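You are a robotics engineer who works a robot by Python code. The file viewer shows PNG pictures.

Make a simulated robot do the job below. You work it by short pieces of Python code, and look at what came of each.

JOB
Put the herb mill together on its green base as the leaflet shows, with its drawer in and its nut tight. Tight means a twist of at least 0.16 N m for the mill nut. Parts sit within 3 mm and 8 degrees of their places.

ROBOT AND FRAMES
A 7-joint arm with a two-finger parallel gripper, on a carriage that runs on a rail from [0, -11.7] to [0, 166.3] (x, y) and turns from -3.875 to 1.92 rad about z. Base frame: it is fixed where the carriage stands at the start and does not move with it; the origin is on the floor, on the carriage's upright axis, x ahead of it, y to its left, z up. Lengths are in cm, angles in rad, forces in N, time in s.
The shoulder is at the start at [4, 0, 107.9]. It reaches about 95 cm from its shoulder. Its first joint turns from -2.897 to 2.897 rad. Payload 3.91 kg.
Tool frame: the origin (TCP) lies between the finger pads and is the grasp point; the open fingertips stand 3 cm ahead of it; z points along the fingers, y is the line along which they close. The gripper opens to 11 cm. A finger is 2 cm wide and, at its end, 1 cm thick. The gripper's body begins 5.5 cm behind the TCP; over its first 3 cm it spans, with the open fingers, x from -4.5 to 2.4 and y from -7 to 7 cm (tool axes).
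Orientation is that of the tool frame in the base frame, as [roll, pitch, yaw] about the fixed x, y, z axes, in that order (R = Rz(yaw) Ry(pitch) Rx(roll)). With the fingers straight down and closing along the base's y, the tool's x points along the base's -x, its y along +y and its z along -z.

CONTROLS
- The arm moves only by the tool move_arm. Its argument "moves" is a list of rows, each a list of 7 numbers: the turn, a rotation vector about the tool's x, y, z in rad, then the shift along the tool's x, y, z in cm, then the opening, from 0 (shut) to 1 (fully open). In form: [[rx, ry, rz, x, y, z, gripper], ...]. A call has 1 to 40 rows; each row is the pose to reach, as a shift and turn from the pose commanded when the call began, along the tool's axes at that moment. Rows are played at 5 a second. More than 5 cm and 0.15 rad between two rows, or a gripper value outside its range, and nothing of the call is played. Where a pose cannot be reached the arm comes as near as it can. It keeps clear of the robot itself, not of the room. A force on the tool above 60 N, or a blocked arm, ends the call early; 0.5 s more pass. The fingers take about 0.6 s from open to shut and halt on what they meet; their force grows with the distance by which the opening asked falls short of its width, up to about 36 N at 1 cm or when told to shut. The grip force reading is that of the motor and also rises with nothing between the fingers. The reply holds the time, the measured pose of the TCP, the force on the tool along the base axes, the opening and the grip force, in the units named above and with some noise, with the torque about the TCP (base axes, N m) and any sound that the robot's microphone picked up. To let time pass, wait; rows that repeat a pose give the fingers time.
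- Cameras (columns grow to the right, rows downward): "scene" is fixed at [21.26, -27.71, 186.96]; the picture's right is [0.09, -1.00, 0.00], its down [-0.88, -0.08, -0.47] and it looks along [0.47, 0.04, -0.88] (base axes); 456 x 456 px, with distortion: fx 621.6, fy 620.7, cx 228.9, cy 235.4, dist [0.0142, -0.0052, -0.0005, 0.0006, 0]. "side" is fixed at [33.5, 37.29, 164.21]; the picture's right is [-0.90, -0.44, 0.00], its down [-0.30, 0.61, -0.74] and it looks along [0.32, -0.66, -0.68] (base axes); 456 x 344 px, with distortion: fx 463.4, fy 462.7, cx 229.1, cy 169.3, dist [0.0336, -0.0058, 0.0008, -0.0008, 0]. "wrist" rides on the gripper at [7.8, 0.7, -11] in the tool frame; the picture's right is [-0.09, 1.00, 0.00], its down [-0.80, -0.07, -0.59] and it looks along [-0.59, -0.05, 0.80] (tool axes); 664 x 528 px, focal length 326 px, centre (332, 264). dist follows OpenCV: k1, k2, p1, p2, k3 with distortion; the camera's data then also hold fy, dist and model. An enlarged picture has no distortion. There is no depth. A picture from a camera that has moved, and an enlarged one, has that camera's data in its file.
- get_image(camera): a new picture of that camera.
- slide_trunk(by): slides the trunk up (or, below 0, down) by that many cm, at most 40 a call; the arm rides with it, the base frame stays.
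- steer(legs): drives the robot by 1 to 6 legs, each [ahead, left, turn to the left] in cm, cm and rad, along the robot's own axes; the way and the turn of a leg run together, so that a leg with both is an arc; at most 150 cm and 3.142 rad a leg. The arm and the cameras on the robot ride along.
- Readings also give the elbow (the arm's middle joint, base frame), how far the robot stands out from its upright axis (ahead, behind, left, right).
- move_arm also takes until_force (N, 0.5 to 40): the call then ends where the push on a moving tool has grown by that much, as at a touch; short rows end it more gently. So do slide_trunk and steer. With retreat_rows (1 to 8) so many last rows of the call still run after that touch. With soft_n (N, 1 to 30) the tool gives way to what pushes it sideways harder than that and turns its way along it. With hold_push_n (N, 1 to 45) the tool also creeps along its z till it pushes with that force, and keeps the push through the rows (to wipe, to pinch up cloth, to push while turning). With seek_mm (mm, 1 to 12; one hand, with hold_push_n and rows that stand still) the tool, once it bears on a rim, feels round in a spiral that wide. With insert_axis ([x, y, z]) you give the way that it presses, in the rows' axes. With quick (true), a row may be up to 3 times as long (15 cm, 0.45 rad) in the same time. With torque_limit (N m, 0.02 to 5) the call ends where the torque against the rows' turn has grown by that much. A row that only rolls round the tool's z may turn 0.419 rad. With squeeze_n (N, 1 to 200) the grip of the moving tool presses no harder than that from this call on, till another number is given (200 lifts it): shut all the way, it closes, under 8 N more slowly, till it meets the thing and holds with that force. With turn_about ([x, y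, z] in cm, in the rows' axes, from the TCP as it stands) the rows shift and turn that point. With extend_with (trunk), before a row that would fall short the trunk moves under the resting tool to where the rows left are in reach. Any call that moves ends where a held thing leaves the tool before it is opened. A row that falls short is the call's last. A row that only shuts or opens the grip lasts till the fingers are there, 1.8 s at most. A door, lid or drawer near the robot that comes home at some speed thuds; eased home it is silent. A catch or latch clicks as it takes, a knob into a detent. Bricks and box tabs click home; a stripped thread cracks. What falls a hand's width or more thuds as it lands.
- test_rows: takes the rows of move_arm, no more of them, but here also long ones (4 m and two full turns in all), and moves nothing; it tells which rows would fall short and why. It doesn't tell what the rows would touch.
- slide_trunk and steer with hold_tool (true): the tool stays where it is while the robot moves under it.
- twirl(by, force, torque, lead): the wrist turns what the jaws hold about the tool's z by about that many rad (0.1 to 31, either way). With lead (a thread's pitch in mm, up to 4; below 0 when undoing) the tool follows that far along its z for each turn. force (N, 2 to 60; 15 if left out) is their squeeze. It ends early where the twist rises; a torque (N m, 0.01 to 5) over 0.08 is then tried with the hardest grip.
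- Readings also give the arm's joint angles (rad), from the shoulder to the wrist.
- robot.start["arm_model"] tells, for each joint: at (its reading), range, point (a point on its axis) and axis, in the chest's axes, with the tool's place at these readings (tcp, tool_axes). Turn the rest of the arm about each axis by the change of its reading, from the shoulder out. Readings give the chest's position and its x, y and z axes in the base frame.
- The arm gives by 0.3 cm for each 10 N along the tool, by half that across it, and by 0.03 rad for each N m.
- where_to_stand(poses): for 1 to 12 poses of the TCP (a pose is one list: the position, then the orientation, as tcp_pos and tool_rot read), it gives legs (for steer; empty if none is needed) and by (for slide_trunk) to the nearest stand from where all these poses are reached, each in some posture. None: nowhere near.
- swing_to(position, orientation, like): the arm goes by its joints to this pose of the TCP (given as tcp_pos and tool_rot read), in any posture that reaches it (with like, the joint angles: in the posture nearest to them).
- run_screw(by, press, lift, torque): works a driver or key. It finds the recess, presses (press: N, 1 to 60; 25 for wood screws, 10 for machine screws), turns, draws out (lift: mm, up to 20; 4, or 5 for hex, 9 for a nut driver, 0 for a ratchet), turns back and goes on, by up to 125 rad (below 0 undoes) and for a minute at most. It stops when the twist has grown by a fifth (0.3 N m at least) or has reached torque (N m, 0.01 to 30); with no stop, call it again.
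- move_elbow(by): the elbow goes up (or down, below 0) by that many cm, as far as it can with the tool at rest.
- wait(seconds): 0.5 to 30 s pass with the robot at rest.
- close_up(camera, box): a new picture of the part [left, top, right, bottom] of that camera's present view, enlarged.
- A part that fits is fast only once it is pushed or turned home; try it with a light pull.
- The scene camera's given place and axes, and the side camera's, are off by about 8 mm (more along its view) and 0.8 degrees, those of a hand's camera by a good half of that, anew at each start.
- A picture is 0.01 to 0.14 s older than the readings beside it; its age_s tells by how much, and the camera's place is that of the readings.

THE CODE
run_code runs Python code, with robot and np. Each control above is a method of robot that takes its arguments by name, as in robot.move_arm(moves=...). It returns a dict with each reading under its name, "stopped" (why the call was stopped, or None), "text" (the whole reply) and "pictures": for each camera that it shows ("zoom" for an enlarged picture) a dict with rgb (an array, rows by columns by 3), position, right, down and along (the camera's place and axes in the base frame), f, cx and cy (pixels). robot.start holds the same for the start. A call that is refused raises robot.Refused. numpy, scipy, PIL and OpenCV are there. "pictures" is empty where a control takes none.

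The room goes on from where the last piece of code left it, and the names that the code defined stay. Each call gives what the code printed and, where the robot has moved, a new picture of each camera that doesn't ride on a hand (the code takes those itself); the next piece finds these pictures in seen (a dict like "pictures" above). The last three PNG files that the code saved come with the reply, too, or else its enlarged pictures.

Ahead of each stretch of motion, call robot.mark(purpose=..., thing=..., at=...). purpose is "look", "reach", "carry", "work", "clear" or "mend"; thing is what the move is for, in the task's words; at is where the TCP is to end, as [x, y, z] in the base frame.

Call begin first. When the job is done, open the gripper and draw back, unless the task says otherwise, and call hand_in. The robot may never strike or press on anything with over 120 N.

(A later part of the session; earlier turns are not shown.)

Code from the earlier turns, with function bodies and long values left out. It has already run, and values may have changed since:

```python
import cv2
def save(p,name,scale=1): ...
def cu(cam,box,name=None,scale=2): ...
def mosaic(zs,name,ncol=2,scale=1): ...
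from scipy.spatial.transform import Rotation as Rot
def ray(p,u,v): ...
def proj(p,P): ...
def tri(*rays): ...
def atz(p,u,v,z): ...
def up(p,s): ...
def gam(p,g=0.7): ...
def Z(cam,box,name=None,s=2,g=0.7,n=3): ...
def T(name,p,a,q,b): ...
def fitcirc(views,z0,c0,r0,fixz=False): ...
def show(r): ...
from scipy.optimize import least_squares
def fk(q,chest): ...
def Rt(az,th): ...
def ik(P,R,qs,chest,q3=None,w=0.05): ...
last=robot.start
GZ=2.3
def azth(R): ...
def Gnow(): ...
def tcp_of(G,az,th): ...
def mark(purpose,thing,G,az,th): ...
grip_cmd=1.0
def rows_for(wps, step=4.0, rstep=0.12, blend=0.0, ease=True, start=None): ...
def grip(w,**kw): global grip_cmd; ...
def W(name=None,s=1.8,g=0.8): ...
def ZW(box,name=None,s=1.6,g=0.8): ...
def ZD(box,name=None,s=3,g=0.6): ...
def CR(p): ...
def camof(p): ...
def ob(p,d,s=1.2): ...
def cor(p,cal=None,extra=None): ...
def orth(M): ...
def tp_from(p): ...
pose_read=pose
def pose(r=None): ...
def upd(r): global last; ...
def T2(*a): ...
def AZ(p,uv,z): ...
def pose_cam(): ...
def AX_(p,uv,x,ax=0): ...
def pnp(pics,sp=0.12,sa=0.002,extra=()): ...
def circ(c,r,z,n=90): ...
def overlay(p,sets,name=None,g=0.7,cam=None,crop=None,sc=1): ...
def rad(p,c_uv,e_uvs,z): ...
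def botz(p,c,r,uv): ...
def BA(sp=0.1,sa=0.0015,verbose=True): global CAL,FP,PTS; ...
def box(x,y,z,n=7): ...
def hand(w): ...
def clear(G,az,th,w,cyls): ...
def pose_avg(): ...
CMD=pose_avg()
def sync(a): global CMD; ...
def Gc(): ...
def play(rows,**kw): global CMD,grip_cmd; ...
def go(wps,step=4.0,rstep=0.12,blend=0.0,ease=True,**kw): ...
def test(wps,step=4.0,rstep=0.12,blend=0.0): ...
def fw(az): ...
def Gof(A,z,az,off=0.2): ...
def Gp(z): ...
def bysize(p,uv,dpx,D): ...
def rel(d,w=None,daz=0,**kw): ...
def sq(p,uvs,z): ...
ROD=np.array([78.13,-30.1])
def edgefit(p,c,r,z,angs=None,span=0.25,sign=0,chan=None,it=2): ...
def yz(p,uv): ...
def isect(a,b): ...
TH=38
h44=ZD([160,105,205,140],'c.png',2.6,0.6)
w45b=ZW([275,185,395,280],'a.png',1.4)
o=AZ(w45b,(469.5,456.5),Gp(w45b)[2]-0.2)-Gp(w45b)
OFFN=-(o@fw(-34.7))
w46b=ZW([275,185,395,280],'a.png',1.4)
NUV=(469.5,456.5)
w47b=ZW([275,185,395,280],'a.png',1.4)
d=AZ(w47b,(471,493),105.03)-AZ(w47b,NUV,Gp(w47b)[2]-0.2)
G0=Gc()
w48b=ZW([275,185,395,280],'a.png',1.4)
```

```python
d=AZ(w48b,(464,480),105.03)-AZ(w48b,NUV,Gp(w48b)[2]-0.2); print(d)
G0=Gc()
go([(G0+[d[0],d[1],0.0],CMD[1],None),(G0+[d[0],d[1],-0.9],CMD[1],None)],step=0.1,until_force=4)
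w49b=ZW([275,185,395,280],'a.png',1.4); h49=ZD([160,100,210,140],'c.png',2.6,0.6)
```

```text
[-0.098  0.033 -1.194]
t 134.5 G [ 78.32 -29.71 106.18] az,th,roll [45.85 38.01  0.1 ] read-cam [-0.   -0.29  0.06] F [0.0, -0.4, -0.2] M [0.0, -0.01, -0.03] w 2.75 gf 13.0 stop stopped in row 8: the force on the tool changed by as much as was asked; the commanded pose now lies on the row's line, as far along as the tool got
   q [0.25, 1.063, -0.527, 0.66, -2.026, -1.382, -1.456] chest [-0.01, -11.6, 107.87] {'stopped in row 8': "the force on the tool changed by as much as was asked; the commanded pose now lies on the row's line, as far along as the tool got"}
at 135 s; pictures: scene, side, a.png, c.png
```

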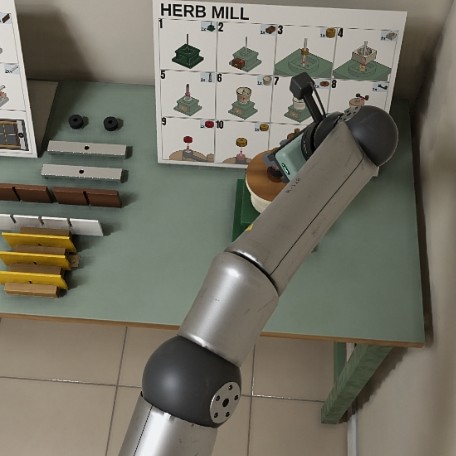

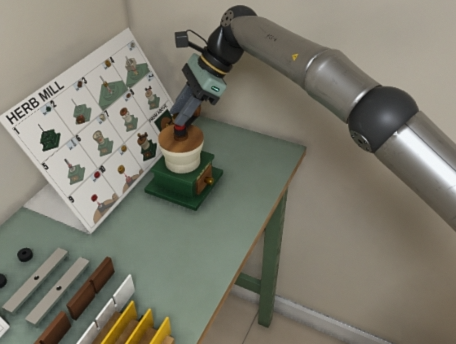

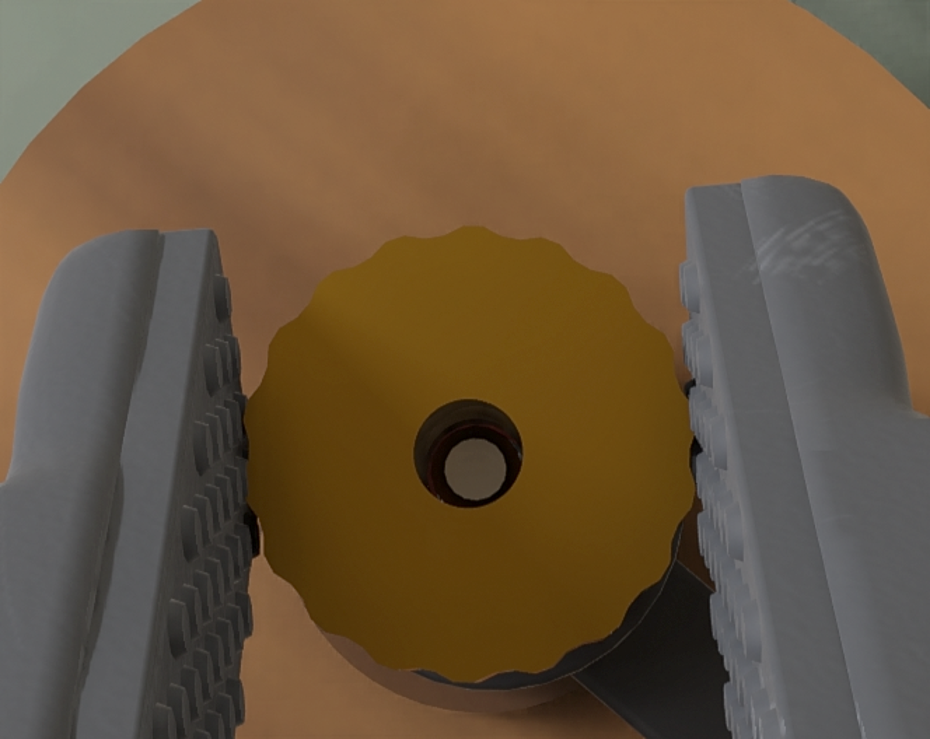

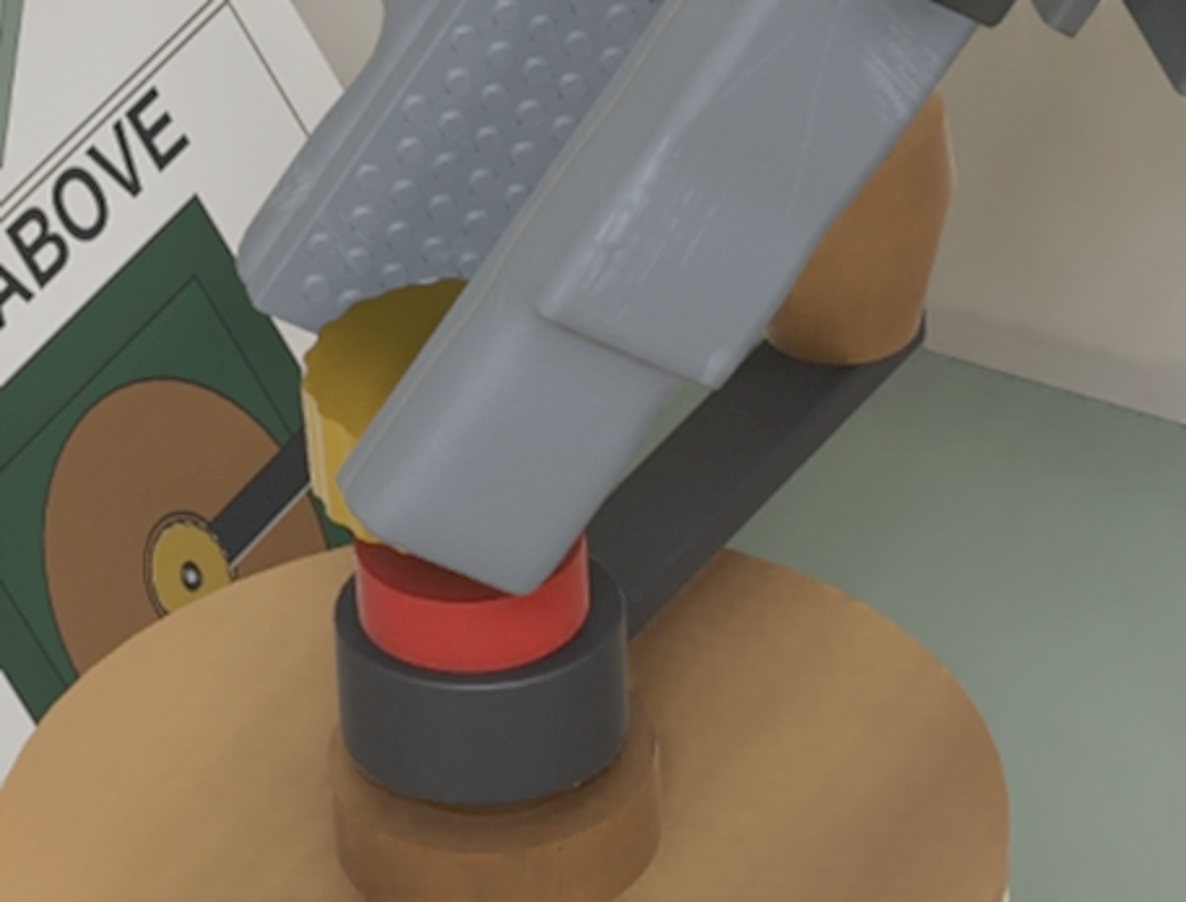

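```python
def azc(): return azth(CMD[1])[0]
def arc_rows(daz,dz=0,dxy=(0,0),rstep=0.12,w=None,ease=True):
    p0,R0=CMD; A=Gc()-OFFN*fw(azc()); L=abs(np.radians(daz))/rstep
    if ease and L>2: n=int(np.ceil(L+1)); wts=np.ones(n); wts[[0,-1]]=.5
    else: n=max(1,int(np.ceil(L))); wts=np.ones(n)
    rows=[]
    for s in np.cumsum(wts)/wts.sum():
        Q=Rot.from_euler('z',daz*s,degrees=True).as_matrix(); p=A+Q@(p0-A)+s*np.array([dxy[0],dxy[1],dz])
        rows.append([float(v) for v in (*Rot.from_matrix(R0.T@Q@R0).as_rotvec(),*(R0.T@(p-p0)),grip_cmd if w is None else w/11)])
    return rows
def twist():
    p,R=pose_read(); A=p+R[:,2]*GZ-OFFN*fw(azth(R)[0]); F=np.array(last.get('mean force',last['ft_force']))
    return round(float(last['moment'][2]+np.cross(p-A,F)[2]),3)
mark('work','mill nut',Gof(ROD,106.0,-74,OFFN),-74,TH)
play(arc_rows(-50,-0.12,rstep=0.08),until_force=8); print('twist',twist())
w50b=ZW([275,185,395,280],'a.png',1.4)
```

```text
t 137.3 G [ 78.48 -30.28 106.22] az,th,roll [-4.13 38.39  0.4 ] read-cam [ 0.06  0.02 -0.05] F [2.0, 1.4, 3.9] M [0.03, -0.01, 0.06] w 2.75 gf 13.3 stop None
   q [-0.147, 0.86, -0.806, 1.22, -2.047, -0.771, -0.829] chest [-0.02, -11.58, 107.87] {}
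   Gavg [ 78.51 -30.26 106.19] err [ 0.1  -0.17  0.11]
twist -1.67
at 137 s; pictures: scene, side, a.png
```

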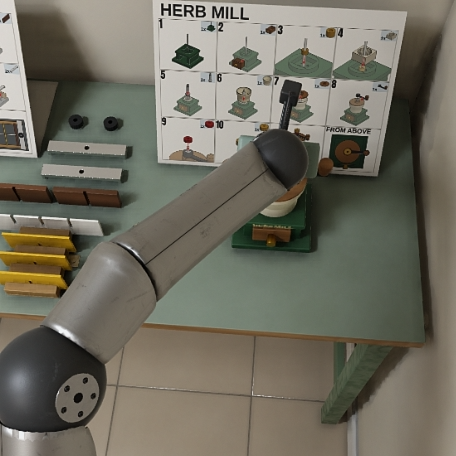

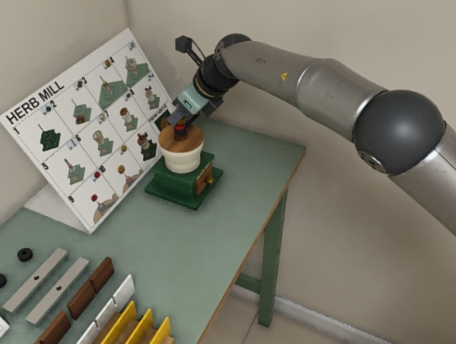

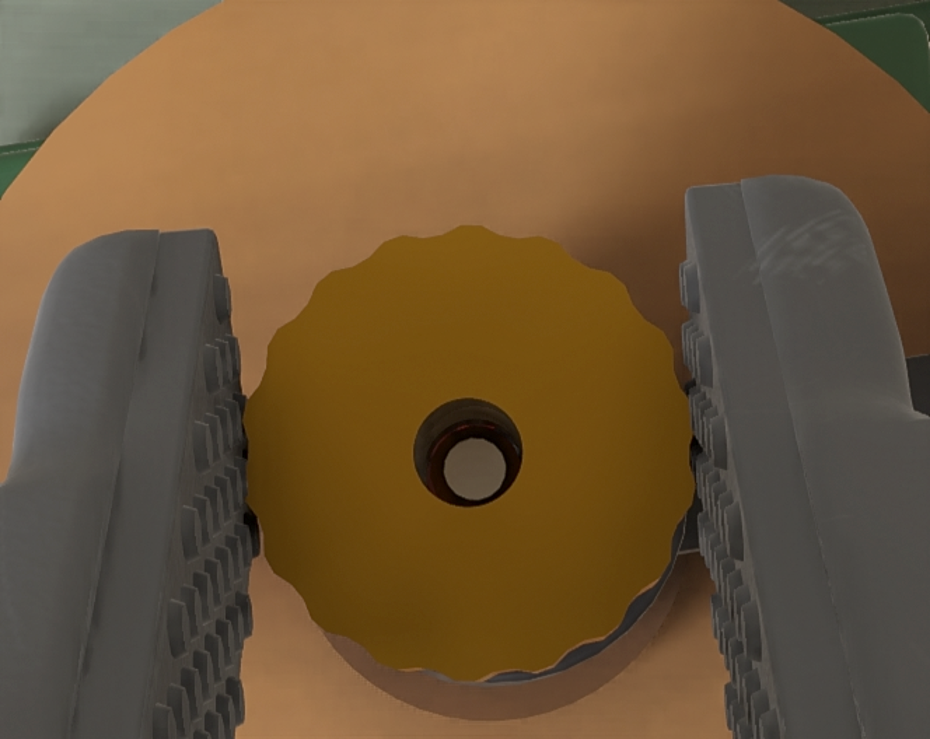

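```python
def twist():
    p,R=pose_read(); A=p+R[:,2]*GZ-OFFN*fw(azth(R)[0]); F=np.array(last.get('mean force',last['ft_force']))
    return round(float(last['moment'][2]+np.cross(p-A,F)[2]/100),3)
play(arc_rows(-70,-0.03,rstep=0.09),until_force=8); print('twist',twist())
w51b=ZW([275,185,395,280],'a.png',1.4); s51=Z('scene',[245,125,345,215],'b.png',2,0.6)
```

```text
t 140.6 G [ 78.17 -30.46 106.19] az,th,roll [-73.82  37.99   0.14] read-cam [ 0.19 -0.11  0.01] F [1.8, -0.5, 1.6] M [-0.08, 0.06, 0.07] w 2.74 gf 13.1 stop None
   q [-0.25, 1.29, -1.44, 0.66, -2.361, -1.292, 0.915] chest [-0.01, -11.61, 107.87] {}
   Gavg [ 78.27 -30.51 106.19] err [ 0.08 -0.15  0.13]
twist 0.052
at 141 s; pictures: scene, side, a.png, b.png
```

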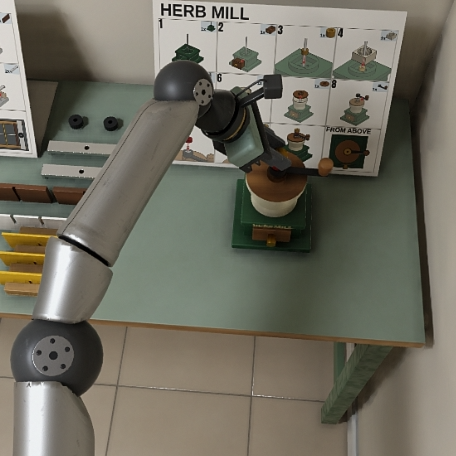

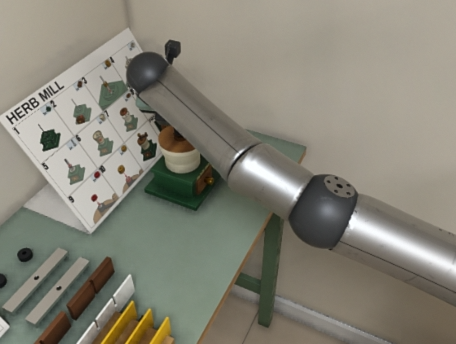

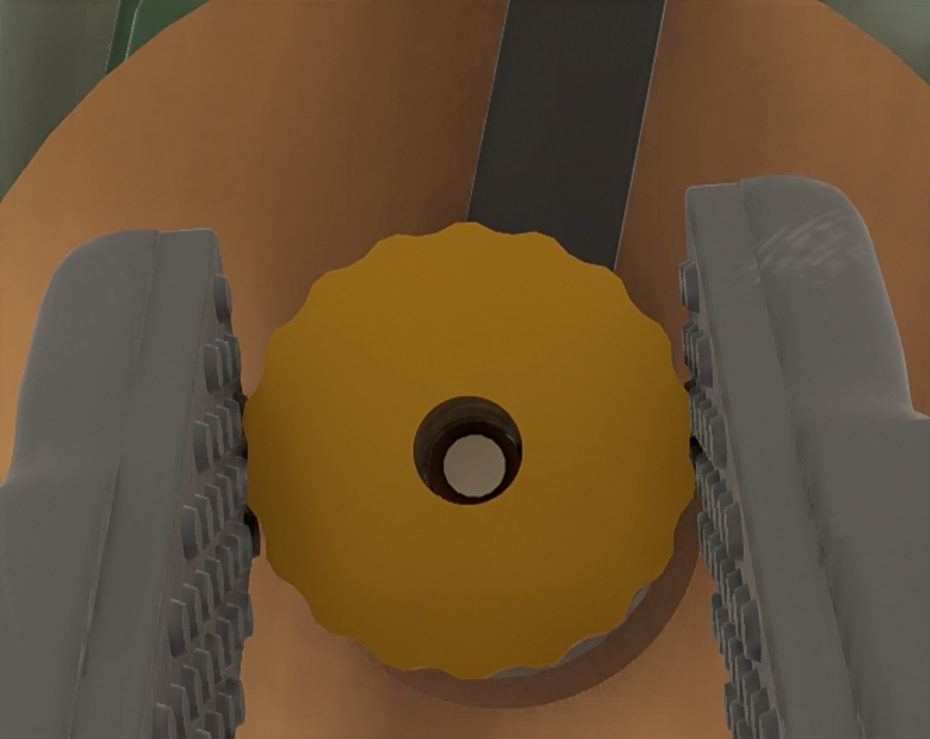

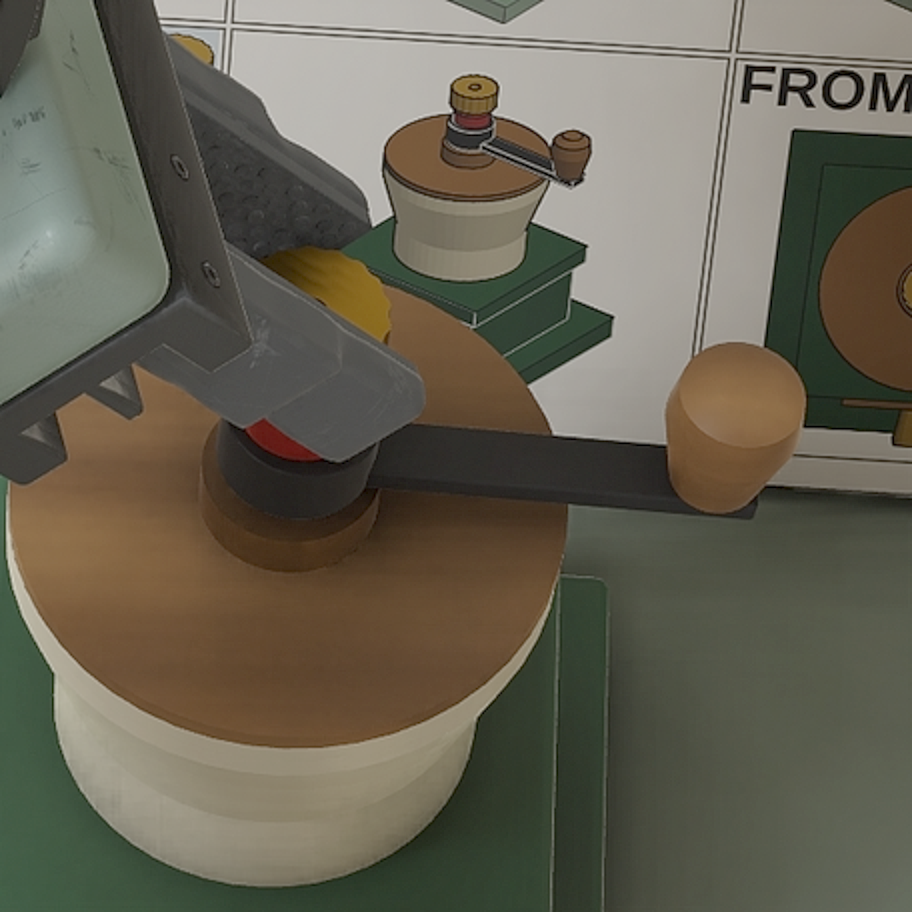

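```python
def nutfit(z):
    im=cv2.GaussianBlur(np.asarray(z['rgb']),(0,0),1.2).astype(float); r,g,b=im[...,0],im[...,1],im[...,2]
    m=((b<0.27*g+2)&(g>0.5*r)&(g>15)).astype(np.uint8)
    m=cv2.morphologyEx(m,cv2.MORPH_OPEN,np.ones((5,5),np.uint8))
    cs,_=cv2.findContours(m,cv2.RETR_EXTERNAL,cv2.CHAIN_APPROX_NONE); P=max(cs,key=cv2.contourArea)[:,0].astype(float)
    def res(x):
        d=P-x[:2]; a=np.arctan2(d[:,1],d[:,0]); return np.hypot(*d.T)-x[2]-x[3]*np.cos(18*a)-x[4]*np.sin(18*a)
    s=least_squares(res,[*P.mean(0),222,0,0],loss='cauchy',f_scale=1.5); x=s.x
    return x[:2],x[2],np.degrees(np.arctan2(x[4],x[3]))/18,np.median(np.abs(s.fun))
for z in (w45b,w49b,w50b,w51b): print(nutfit(z))
R_REF=nutfit(w45b)[1]; D_REF=2*R_REF*((AZ(w45b,NUV,Gp(w45b)[2]-0.2)-cor(w45b)['position'])@cor(w45b)['along'])/w45b['f']
def nutrel(name=None):
    z=ZW([275,185,395,280],name,1.4); uv,r,ph,e=nutfit(z); az=azth(z['tp'][1])[0]
    d=bysize(z,uv,2*r,D_REF)-(Gp(z)-OFFN*fw(az)+[0,0,-0.2]); print('   nut off',d.round(3),'phase',round(ph,1),'fit',round(e,2)); return d,ph,e
grip(4.0)
play(arc_rows(120,0.06,(0.04,0.0),rstep=0.14))
nutrel('a.png'); h52=ZD([160,100,210,140],'c.png',2.6,0.6)
```

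```text
(array([469.29 , 456.298]), np.float64(222.48471169959913), np.float64(-8.821582501767963), np.float64(0.6051976545271509))
(array([469.111, 453.931]), np.float64(222.97911715717046), np.float64(-9.005591329824943), np.float64(0.6118021728923873))
(array([468.625, 452.673]), np.float64(222.85140776536102), np.float64(-9.400674001912853), np.float64(0.6889509969195552))
(array([468.282, 450.299]), np.float64(223.27573422614284), np.float64(9.35709733104658), np.float64(0.6541301615911578))
t 141.2 G [ 78.06 -30.18 105.99] az,th,roll [-73.93  37.91   0.18] read-cam [ 0.11 -0.33 -0.1 ] F [-0.3, -0.3, -0.2] M [-0.01, -0.03, 0.0] w 4.05 gf 0.1 stop None
   q [-0.251, 1.293, -1.438, 0.663, -2.361, -1.288, 0.915] chest [-0.01, -11.6, 107.87] {'mean force': [0.73, 0.03, 1.09]}
t 144.9 G [ 78.31 -30.01 106.13] az,th,roll [46.07 37.91 -0.17] read-cam [ 0.09 -0.11 -0.05] F [0.6, -0.7, 0.2] M [0.0, 0.01, 0.0] w 4.05 gf 0.0 stop None
   q [0.251, 1.073, -0.545, 0.644, -2.009, -1.396, -1.454] chest [-0.02, -11.59, 107.87] {}
   Gavg [ 78.36 -30.07 106.1 ] err [ 0.   -0.22 -0.01]
   nut off [0.025 0.067 0.117] phase 9.3 fit 0.6
at 145 s; pictures: scene, side, a.png, c.png
```

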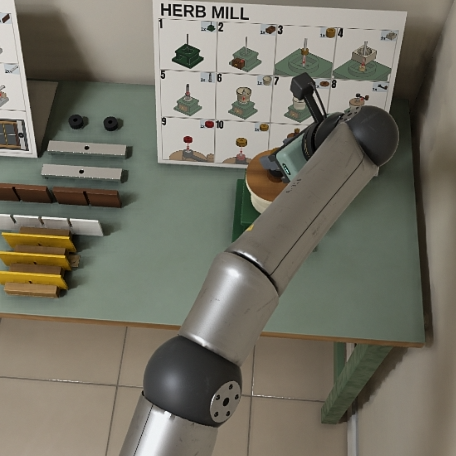

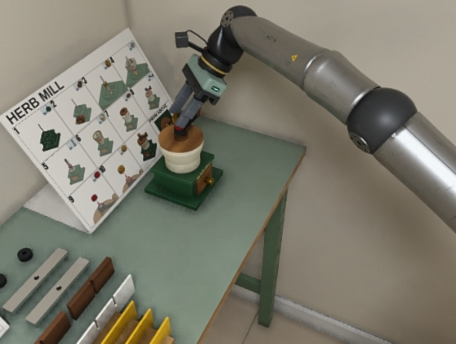

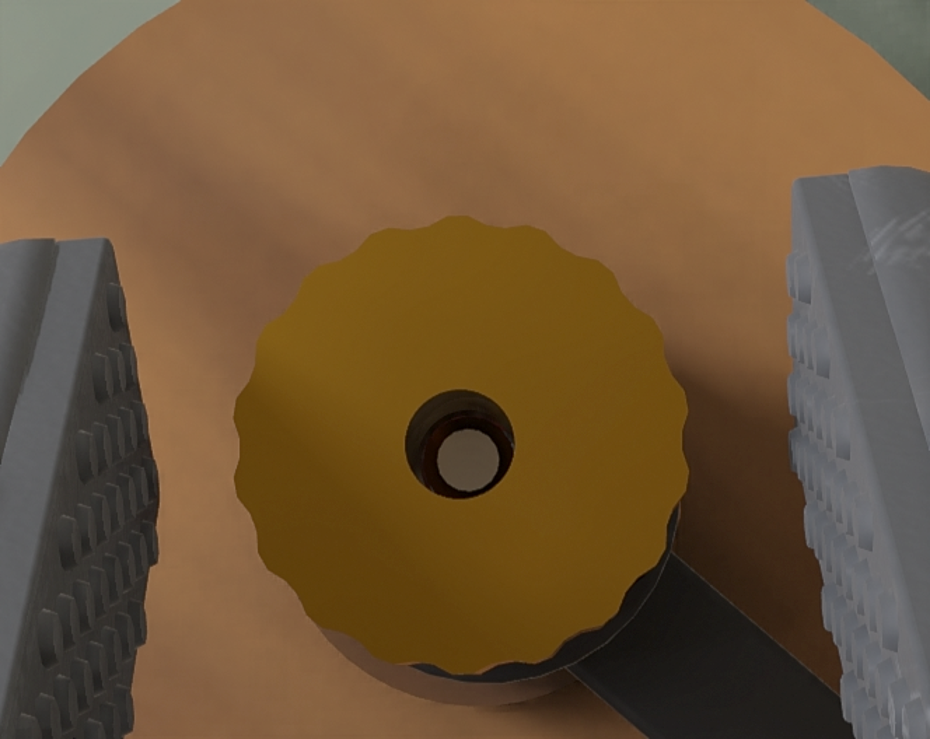

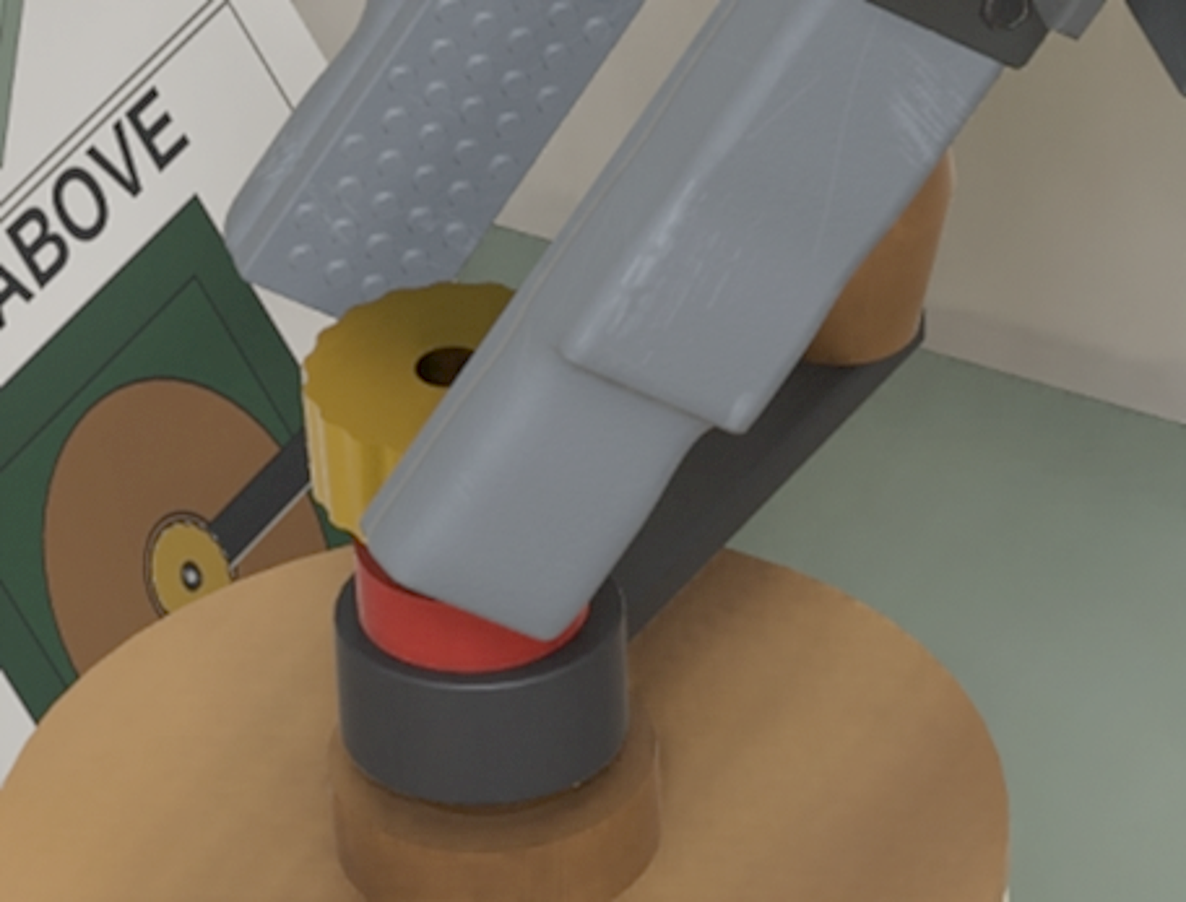

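```python
def nut_z(name=None):
    z=ZD([160,100,210,140],name,2.6,0.6); im=cv2.GaussianBlur(np.asarray(z['rgb']),(0,0),1.5).astype(float)
    ref=cv2.GaussianBlur(np.asarray(h52['rgb']),(0,0),1.5).astype(np.float32)[335:392,385:452]
    m=cv2.matchTemplate(im.astype(np.float32)[320:480,375:470],ref,cv2.TM_SQDIFF); k=np.unravel_index(m.argmin(),m.shape)
    uv=(451+k[1]-10,368+k[0]-15); return round(float(AX_(z,uv,-30.067,1)[2]),3),uv
print('nut top',nut_z(),'washer top',AX_(h44,(516,482),-30.1,1),'tip',AX_(h44,(505,403),-30.067,1))
def stroke(tl=0.15):
    grip(0,squeeze_n=15)
    r=play(arc_rows(-120,-0.033,rstep=0.1),torque_limit=tl,until_force=10); print('   twist',twist())
    d,ph,e=nutrel()
    return r
def back(dxy=(0,0),dz=0,to=46):
    grip(4.0); play(arc_rows(to-azc(),dz,dxy,rstep=0.14)); d,ph,e=nutrel(); print('   nut top',nut_z()); return d,e
for k in range(2):
    r=stroke()
    if r['stopped']: break
    d,e=back()
    if np.abs(d).max()>0.25 or e>1.5: break
nut_z('c.png')
```

```text
nut top (106.174, (np.int64(451), np.int64(368))) washer top [ 78.053 -30.1   104.202] tip [ 78.064 -30.067 105.042]
t 145.8 G [ 78.32 -29.95 106.11] az,th,roll [46.24 38.02 -0.26] read-cam [ 0.11 -0.06 -0.12] F [-0.1, 1.0, 1.6] M [0.03, 0.02, 0.0] w 2.77 gf 10.1 stop None
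   q [0.251, 1.075, -0.545, 0.641, -2.009, -1.4, -1.454] chest [-0.02, -11.6, 107.88] {'mean force': [-1.12, 0.42, 0.28]}
t 150.8 G [ 78.2  -30.35 106.  ] az,th,roll [-73.77  38.08   0.16] read-cam [ 0.06 -0.17  0.06] F [-1.4, 2.0, 1.9] M [0.02, 0.02, -0.02] w 2.73 gf 13.6 stop None
   q [-0.251, 1.288, -1.431, 0.663, -2.37, -1.285, 0.915] chest [-0.02, -11.58, 107.86] {}
   Gavg [ 78.23 -30.44 106.03] err [ 0.   -0.07 -0.05]
   twist -0.011
   nut off [-0.002 -0.036  0.084] phase 8.7 fit 0.74
t 151.4 G [ 78.3  -30.46 105.88] az,th,roll [-73.8   38.17   0.17] read-cam [ 0.09 -0.2   0.01] F [0.0, 0.0, 0.1] M [0.01, -0.03, 0.03] w 4.02 gf 0.0 stop None
   q [-0.25, 1.292, -1.431, 0.66, -2.37, -1.285, 0.916] chest [-0.0, -11.6, 107.85] {'mean force': [-0.09, 0.51, 0.63]}
t 155.1 G [ 78.4  -30.07 105.95] az,th,roll [46.2  37.85  0.08] read-cam [ 0.01 -0.03  0.13] F [0.2, 0.0, 0.8] M [0.01, -0.03, 0.02] w 4.02 gf 0.0 stop None
   q [0.251, 1.068, -0.534, 0.651, -2.021, -1.389, -1.459] chest [-0.01, -11.6, 107.85] {}
   Gavg [ 78.4  -30.09 106.02] err [ 0.04 -0.24 -0.07]
   nut off [0.057 0.056 0.127] phase 8.6 fit 0.64
   nut top (106.141, (np.int64(452), np.int64(371)))
t 156.0 G [ 78.38 -30.06 105.96] az,th,roll [46.26 37.87  0.04] read-cam [ 0.02 -0.03  0.12] F [-1.2, 0.9, -0.2] M [0.01, 0.0, 0.04] w 2.77 gf 10.2 stop None
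   q [0.251, 1.068, -0.534, 0.651, -2.019, -1.391, -1.459] chest [-0.01, -11.6, 107.85] {'mean force': [-0.11, -0.06, 0.18]}
t 160.9 G [ 78.16 -30.28 106.03] az,th,roll [-74.03  38.09  -0.04] read-cam [ 0.06 -0.23 -0.11] F [-1.4, 0.0, 1.5] M [-0.05, 0.05, 0.01] w 2.71 gf 14.2 stop None
   q [-0.255, 1.288, -1.428, 0.67, -2.375, -1.279, 0.92] chest [-0.1, -11.66, 107.96] {}
   Gavg [ 78.18 -30.4  105.97] err [-0.04 -0.03 -0.08]
   twist 0.025
   nut off [ 0.006 -0.075  0.141] phase 7.5 fit 0.81
t 161.6 G [ 78.18 -30.27 106.01] az,th,roll [-73.93  38.1   -0.03] read-cam [ 0.09 -0.22 -0.1 ] F [0.2, -0.2, -0.3] M [0.05, 0.0, -0.03] w 4.02 gf 0.1 stop None
   q [-0.258, 1.29, -1.428, 0.675, -2.375, -1.278, 0.92] chest [-0.08, -11.65, 107.94] {'mean force': [-0.15, -0.76, 1.4]}
t 165.3 G [ 78.38 -29.95 106.01] az,th,roll [46.11 37.83 -0.15] read-cam [ 0.11  0.07 -0.11] F [0.1, 0.5, -0.3] M [-0.02, 0.02, -0.02] w 4.02 gf 0.0 stop None
   q [0.255, 1.073, -0.524, 0.646, -2.028, -1.388, -1.452] chest [-0.1, -11.63, 107.95] {}
   Gavg [ 78.44 -29.92 105.95] err [ 0.08 -0.07 -0.1 ]
   nut off [-0.026  0.022  0.207] phase 7.5 fit 0.67
   nut top (106.105, (np.int64(452), np.int64(374)))
at 165 s; pictures: scene, side, c.png
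```

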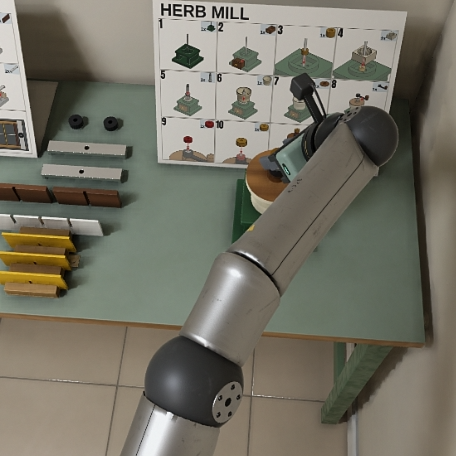

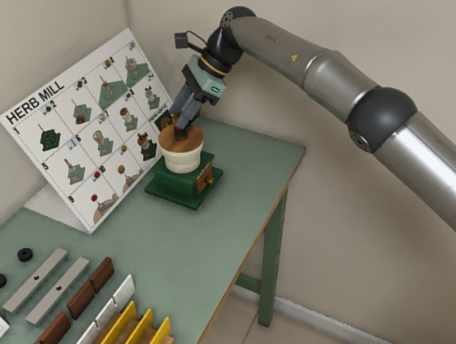

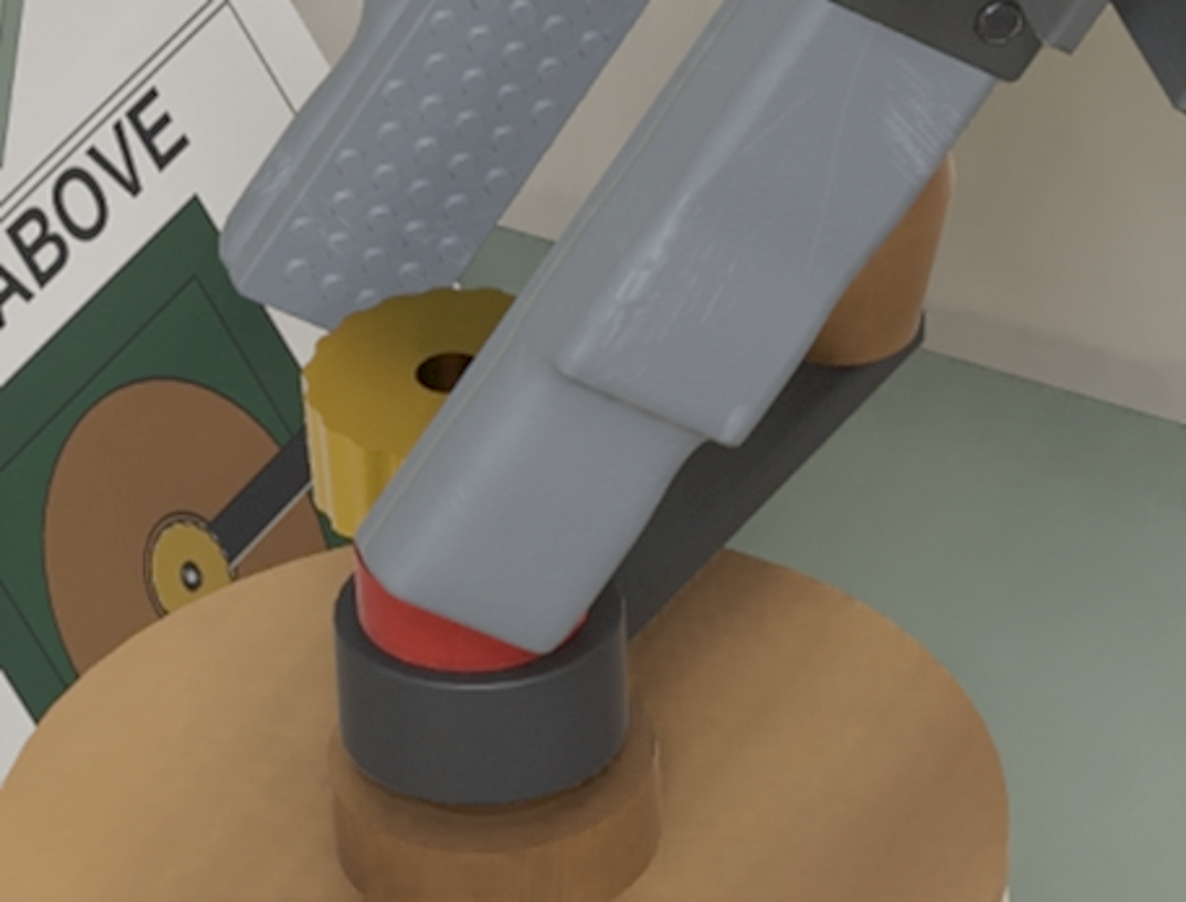

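```python
import io,contextlib
def cycle(n,rstep=0.12,sq_=15,tl=0.15,zstop=None):
    global dlast
    for k in range(n):
        buf=io.StringIO()
        with contextlib.redirect_stdout(buf):
            mark('work','mill nut',Gof(ROD,Gc()[2],-74,OFFN),-74,TH)
            grip(0,squeeze_n=sq_)
            r=play(arc_rows(-120,-0.033,rstep=rstep),torque_limit=tl,until_force=10); tw=twist(); d1,ph1,e1=nutrel()
        print('t',r['time'],'F',r['ft_force'],'twist',tw,'off',d1.round(2),'phase',round(ph1,1),end=' | ')
        if r['stopped'] or 'sound' in r['text']: print(buf.getvalue(),r['text']); return False
        with contextlib.redirect_stdout(buf):
            c=0.4*(dlast-[0,0,0.12])
            grip(4.0); r=play(arc_rows(46-azc(),c[2],c[:2],rstep=0.14)); dlast,ph,e=nutrel(); nz=nut_z()
        print('back off',dlast.round(2),'phase',round(ph,1),'top',nz[0])
        if np.abs(dlast[:2]).max()>0.22 or abs(dlast[2]-0.1)>0.3 or e>1.5 or r['stopped']: print(buf.getvalue()); return False
        if zstop and nz[0]<zstop: return True
    return True
dlast=d
cycle(7); nut_z('c.png')
```

```text
t 170.8 F [-2.9, 1.1, -0.1] twist 0.027 off [-0.02  0.02  0.19] phase 6.1 | back off [ 0.05 -0.02  0.08] phase 6.5 top 106.07
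t 180.5 F [-1.3, 0.3, -0.3] twist -0.017 off [-0.01 -0.02  0.12] phase 4.0 | back off [ 0.01 -0.03  0.27] phase 4.3 top 106.046
t 191.0 F [-4.2, -0.4, 0.9] twist -0.024 off [-0.01 -0.03  0.19] phase 0.1 | back off [-0.1   0.04  0.12] phase 0.2 top 106.033
t 200.6 F [-0.3, -1.4, -0.3] twist 0.017 off [-0.02  0.02  0.07] phase -1.0 | back off [ 0.04 -0.    0.07] phase -1.0 top 105.974
t 210.6 F [0.0, -1.3, 1.4] twist 0.034 off [ 0.01 -0.06  0.07] phase -1.8 | back off [-0.07 -0.04  0.14] phase -1.7 top 105.956
t 220.3 F [3.7, -3.4, 2.1] twist 0.021 off [-0.03  0.06  0.08] phase -2.2 | back off [-0.02  0.    0.19] phase -1.7 top 105.914
t 230.0 F [0.1, -1.4, -0.1] twist 0.023 off [-0.01 -0.01  0.12] phase -2.3 | back off [ 0.03 -0.04  0.1 ] phase -2.3 top 105.878
at 234 s; pictures: scene, side, c.png
```

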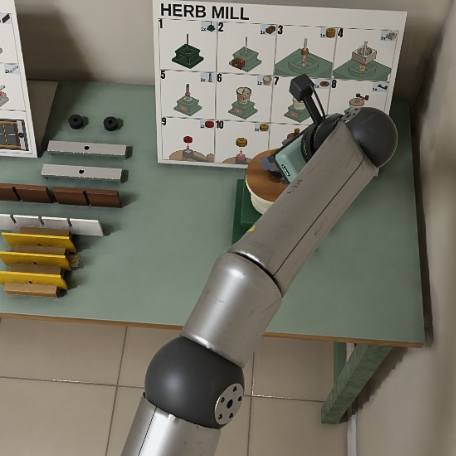

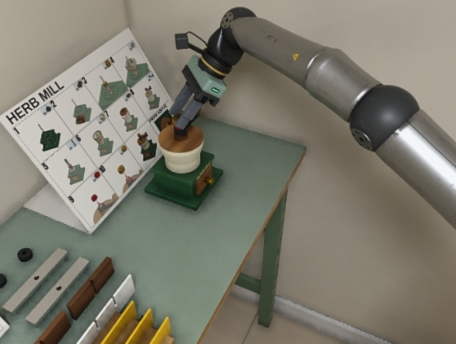

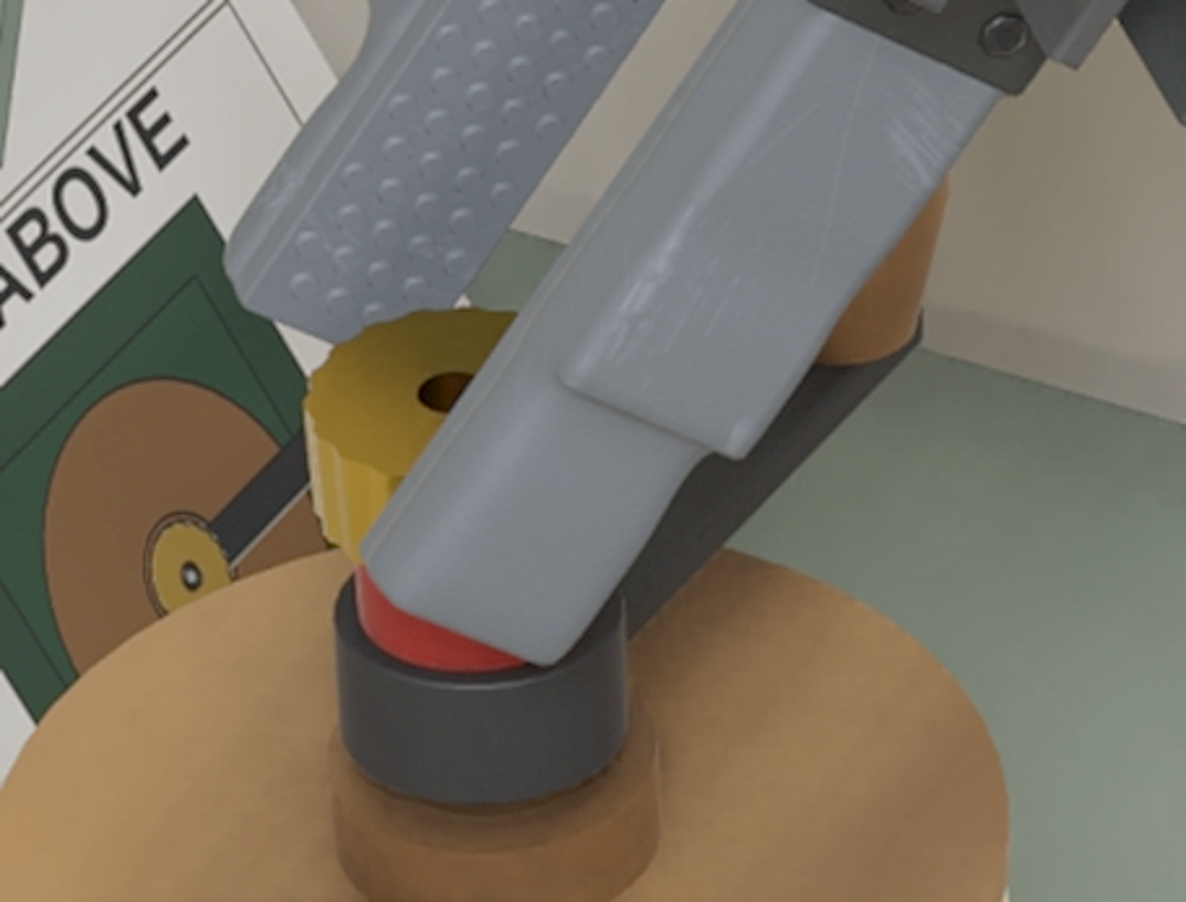

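```python
cycle(7,sq_=11,tl=0.14); nut_z('c.png')
```

```text
t 239.9 F [-2.0, 0.2, 0.8] twist -0.04 off [-0.   -0.03  0.13] phase -2.9 | back off [-0.03 -0.05  0.02] phase -2.8 top 105.853
t 250.4 F [-0.2, -0.9, 0.6] twist 0.005 off [-0.   -0.03  0.07] phase -4.4 | t 245.7 G [ 78.35 -29.85 105.86] az,th,roll [46.23 37.87  0.12] read-cam [ 0.1  -0.04 -0.06] F [-0.3, -0.5, 0.3] M [-0.01, 0.02, 0.01] w 2.68 gf 10.4 stop None
   q [0.271, 1.058, -0.456, 0.658, -2.089, -1.363, -1.452] chest [0.13, -11.58, 107.97] {'mean force': [0.0, -0.03, -0.05]}
t 250.4 G [ 78.16 -30.22 105.87] az,th,roll [-73.73  38.37   0.19] read-cam [ 0.1  -0.14 -0.18] F [-0.2, -0.9, 0.6] M [-0.02, 0.01, 0.0] w 2.69 gf 11.1 stop stopped in row 19: the torque grew by the amount asked; the commanded pose is now the measured one
   q [-0.258, 1.283, -1.407, 0.679, -2.398, -1.267, 0.918] chest [0.13, -11.58, 107.96] {'stopped in row 19': 'the torque grew by the amount asked; the commanded pose is now the measured one'}
   nut off [-0.003 -0.033  0.069] phase -4.4 fit 0.77
 time: 250.4
tcp_pos: [77.86, -28.99, 107.49]
tool_rot: [3.138, -0.669, -1.283]
ft_force: [-0.2, -0.9, 0.6]
moment: [-0.02, 0.01, 0.0]
grip_width: 2.69
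grip_force: 11.1
joint angles: [-0.258, 1.283, -1.407, 0.679, -2.398, -1.267, 0.918]
elbow: [40.18, -6.02, 118.23]
joints allow a turn about the tool's z of: [2.094, -4.014]
trunk travel left (down, up): [-52.4, 6.6]
robot x, y, heading: [-0.12, -11.55, 0.001]
stands out: [82.9, 20.9, 198.9, 21.1]
chest position: [0.13, -11.58, 107.96]
chest axes: [[1.0, 0.0, 0.0], [0.0, 1.0, 0.0], [0.0, 0.0, 1.0]]
stopped in row 19: the torque grew by the amount asked; the commanded pose is now the measured one
at 250 s; pictures: scene, side, c.png
```

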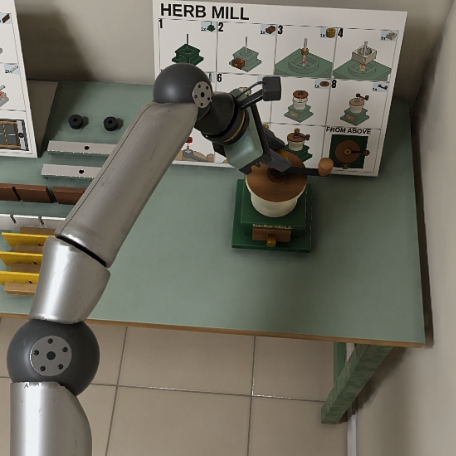

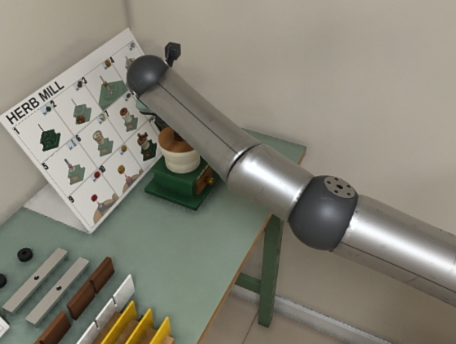

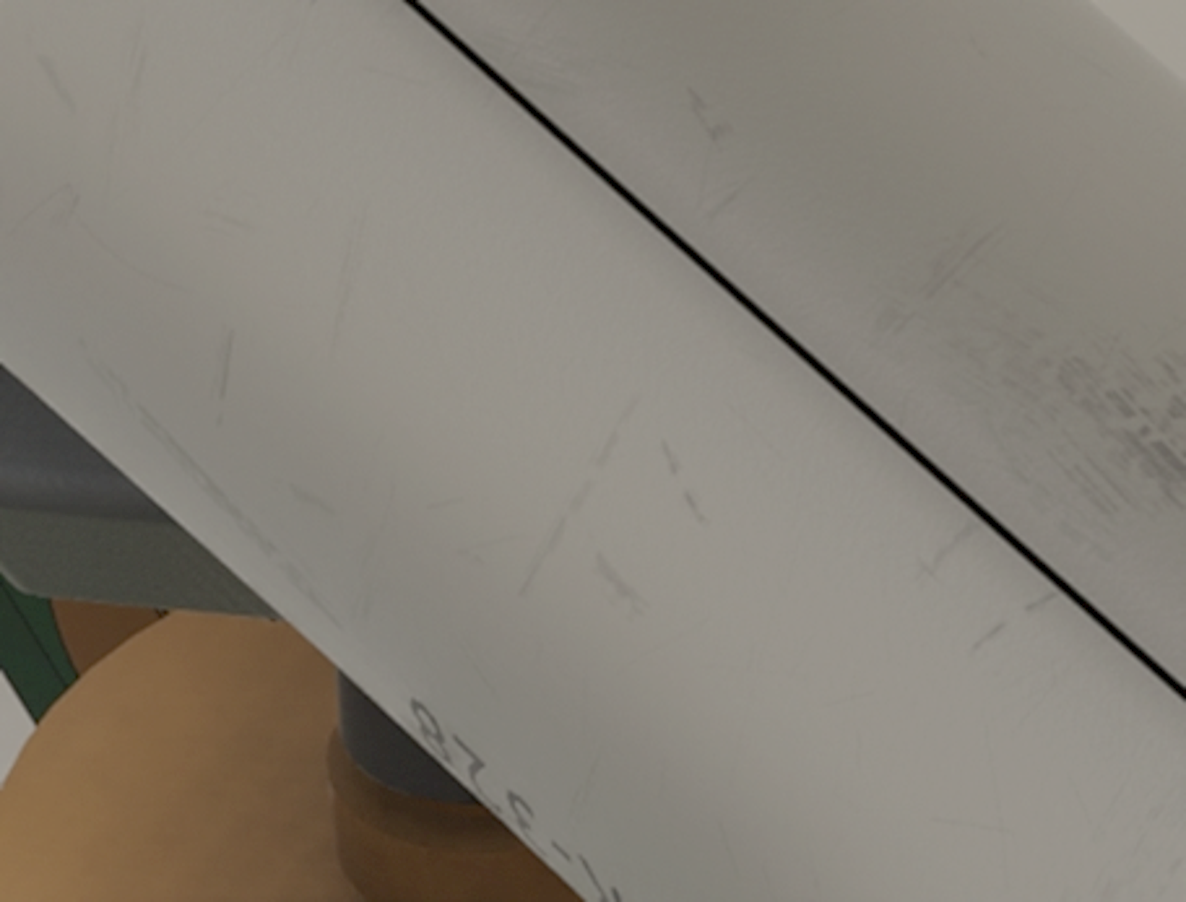

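```python
def arc_rows(daz,dz=0,dxy=(0,0),rstep=0.12,w=None,ease=True,level=False):
    p0,R0=CMD; a0=azc(); A=Gc()-OFFN*fw(a0); L=abs(np.radians(daz))/rstep
    if ease and L>6: n=int(np.ceil(L+2.4)); wts=np.ones(n); wts[:3]=[.35,.6,.85]; wts[-3:]=[.85,.6,.35]
    else: n=max(1,int(np.ceil(L))); wts=np.ones(n)
    fix=Rot.from_matrix(Rt(a0,TH)@R0.T).as_rotvec()*(1 if level else 0); rows=[]
    for s in np.cumsum(wts)/wts.sum():
        Q=Rot.from_euler('z',daz*s,degrees=True).as_matrix()@Rot.from_rotvec(fix*s).as_matrix(); p=A+Q@(p0-A)+s*np.array([dxy[0],dxy[1],dz])
        rows.append([float(v) for v in (*Rot.from_matrix(R0.T@Q@R0).as_rotvec(),*(R0.T@(p-p0)),grip_cmd if w is None else w/11)])
    return rows
def back(to=46):
    global dlast
    grip(4.0); d,_,_=nutrel(); play(arc_rows(to-azc(),0.5*(d[2]-0.12),0.7*d[:2],rstep=0.145,level=True)); dlast,ph,e=nutrel(); print('   nut top',nut_z('c.png'))
back()
if np.abs(dlast[:2]).max()<0.2: cycle(6,sq_=11,tl=0.15); nut_z('c.png')
```

```text
t 250.9 G [ 78.15 -30.22 105.85] az,th,roll [-73.74  38.36   0.2 ] read-cam [ 0.09 -0.13 -0.17] F [0.3, 0.1, -0.6] M [0.01, 0.02, -0.01] w 4.0 gf 0.0 stop None
   q [-0.26, 1.283, -1.407, 0.679, -2.398, -1.267, 0.918] chest [0.13, -11.58, 107.97] {'mean force': [0.22, -0.38, -0.09]}
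   nut off [-0.002 -0.041  0.083] phase -4.5 fit 0.68
t 254.8 G [ 78.3  -29.91 105.81] az,th,roll [46.11 38.1  -0.21] read-cam [ 0.12 -0.06 -0.2 ] F [-0.3, -0.4, 0.1] M [-0.03, 0.02, -0.03] w 4.0 gf 0.1 stop None
   q [0.267, 1.068, -0.483, 0.651, -2.058, -1.377, -1.452] chest [0.12, -11.56, 107.97] {}
   Gavg [ 78.35 -29.94 105.71] err [ 0.02 -0.14 -0.05]
   nut off [0.014 0.03  0.115] phase -4.7 fit 0.67
   nut top (105.809, (np.int64(453), np.int64(399)))
t 257.1 F [0.3, -0.5, 0.2] twist -0.044 off [0.07 0.05 0.09] phase 9.4 | t 255.9 G [ 78.3 -29.9 105.8] az,th,roll [46.19 38.12 -0.24] read-cam [ 0.11 -0.05 -0.19] F [0.2, -0.8, 0.2] M [0.01, -0.02, 0.03] w 2.69 gf 8.9 stop None
   q [0.265, 1.066, -0.483, 0.653, -2.058, -1.377, -1.454] chest [0.14, -11.58, 107.97] {'mean force': [0.06, 0.06, 0.16]}
t 257.1 G [ 78.23 -29.88 105.7 ] az,th,roll [39.77 37.96 -0.05] read-cam [ 0.12 -0.15 -0.  ] F [0.3, -0.5, 0.2] M [0.04, 0.05, -0.05] w 2.73 gf 10.0 stop stopped in row 3: the torque grew by the amount asked; the commanded pose is now the measured one
   q [0.215, 0.998, -0.51, 0.803, -2.051, -1.269, -1.426] chest [0.13, -11.57, 107.97] {'stopped in row 3': 'the torque grew by the amount asked; the commanded pose is now the measured one'}
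   nut off [0.071 0.045 0.087] phase 9.4 fit 0.67
 time: 257.1
tcp_pos: [77.26, -30.94, 107.51]
tool_rot: [-3.139, -0.661, 0.692]
ft_force: [0.3, -0.5, 0.2]
moment: [0.04, 0.05, -0.05]
grip_width: 2.73
grip_force: 10.0
joint angles: [0.215, 0.998, -0.51, 0.803, -2.051, -1.269, -1.426]
elbow: [36.61, -20.56, 125.65]
joints allow a turn about the tool's z of: [4.363, -1.571]
trunk travel left (down, up): [-52.4, 6.6]
robot x, y, heading: [-0.12, -11.55, 0.001]
stands out: [80.8, 20.9, 198.9, 33.9]
chest position: [0.13, -11.57, 107.97]
chest axes: [[1.0, 0.0, 0.0], [0.0, 1.0, -0.0002], [0.0, 0.0002, 1.0]]
stopped in row 3: the torque grew by the amount asked; the commanded pose is now the measured one
at 257 s; pictures: scene, side, c.png
```

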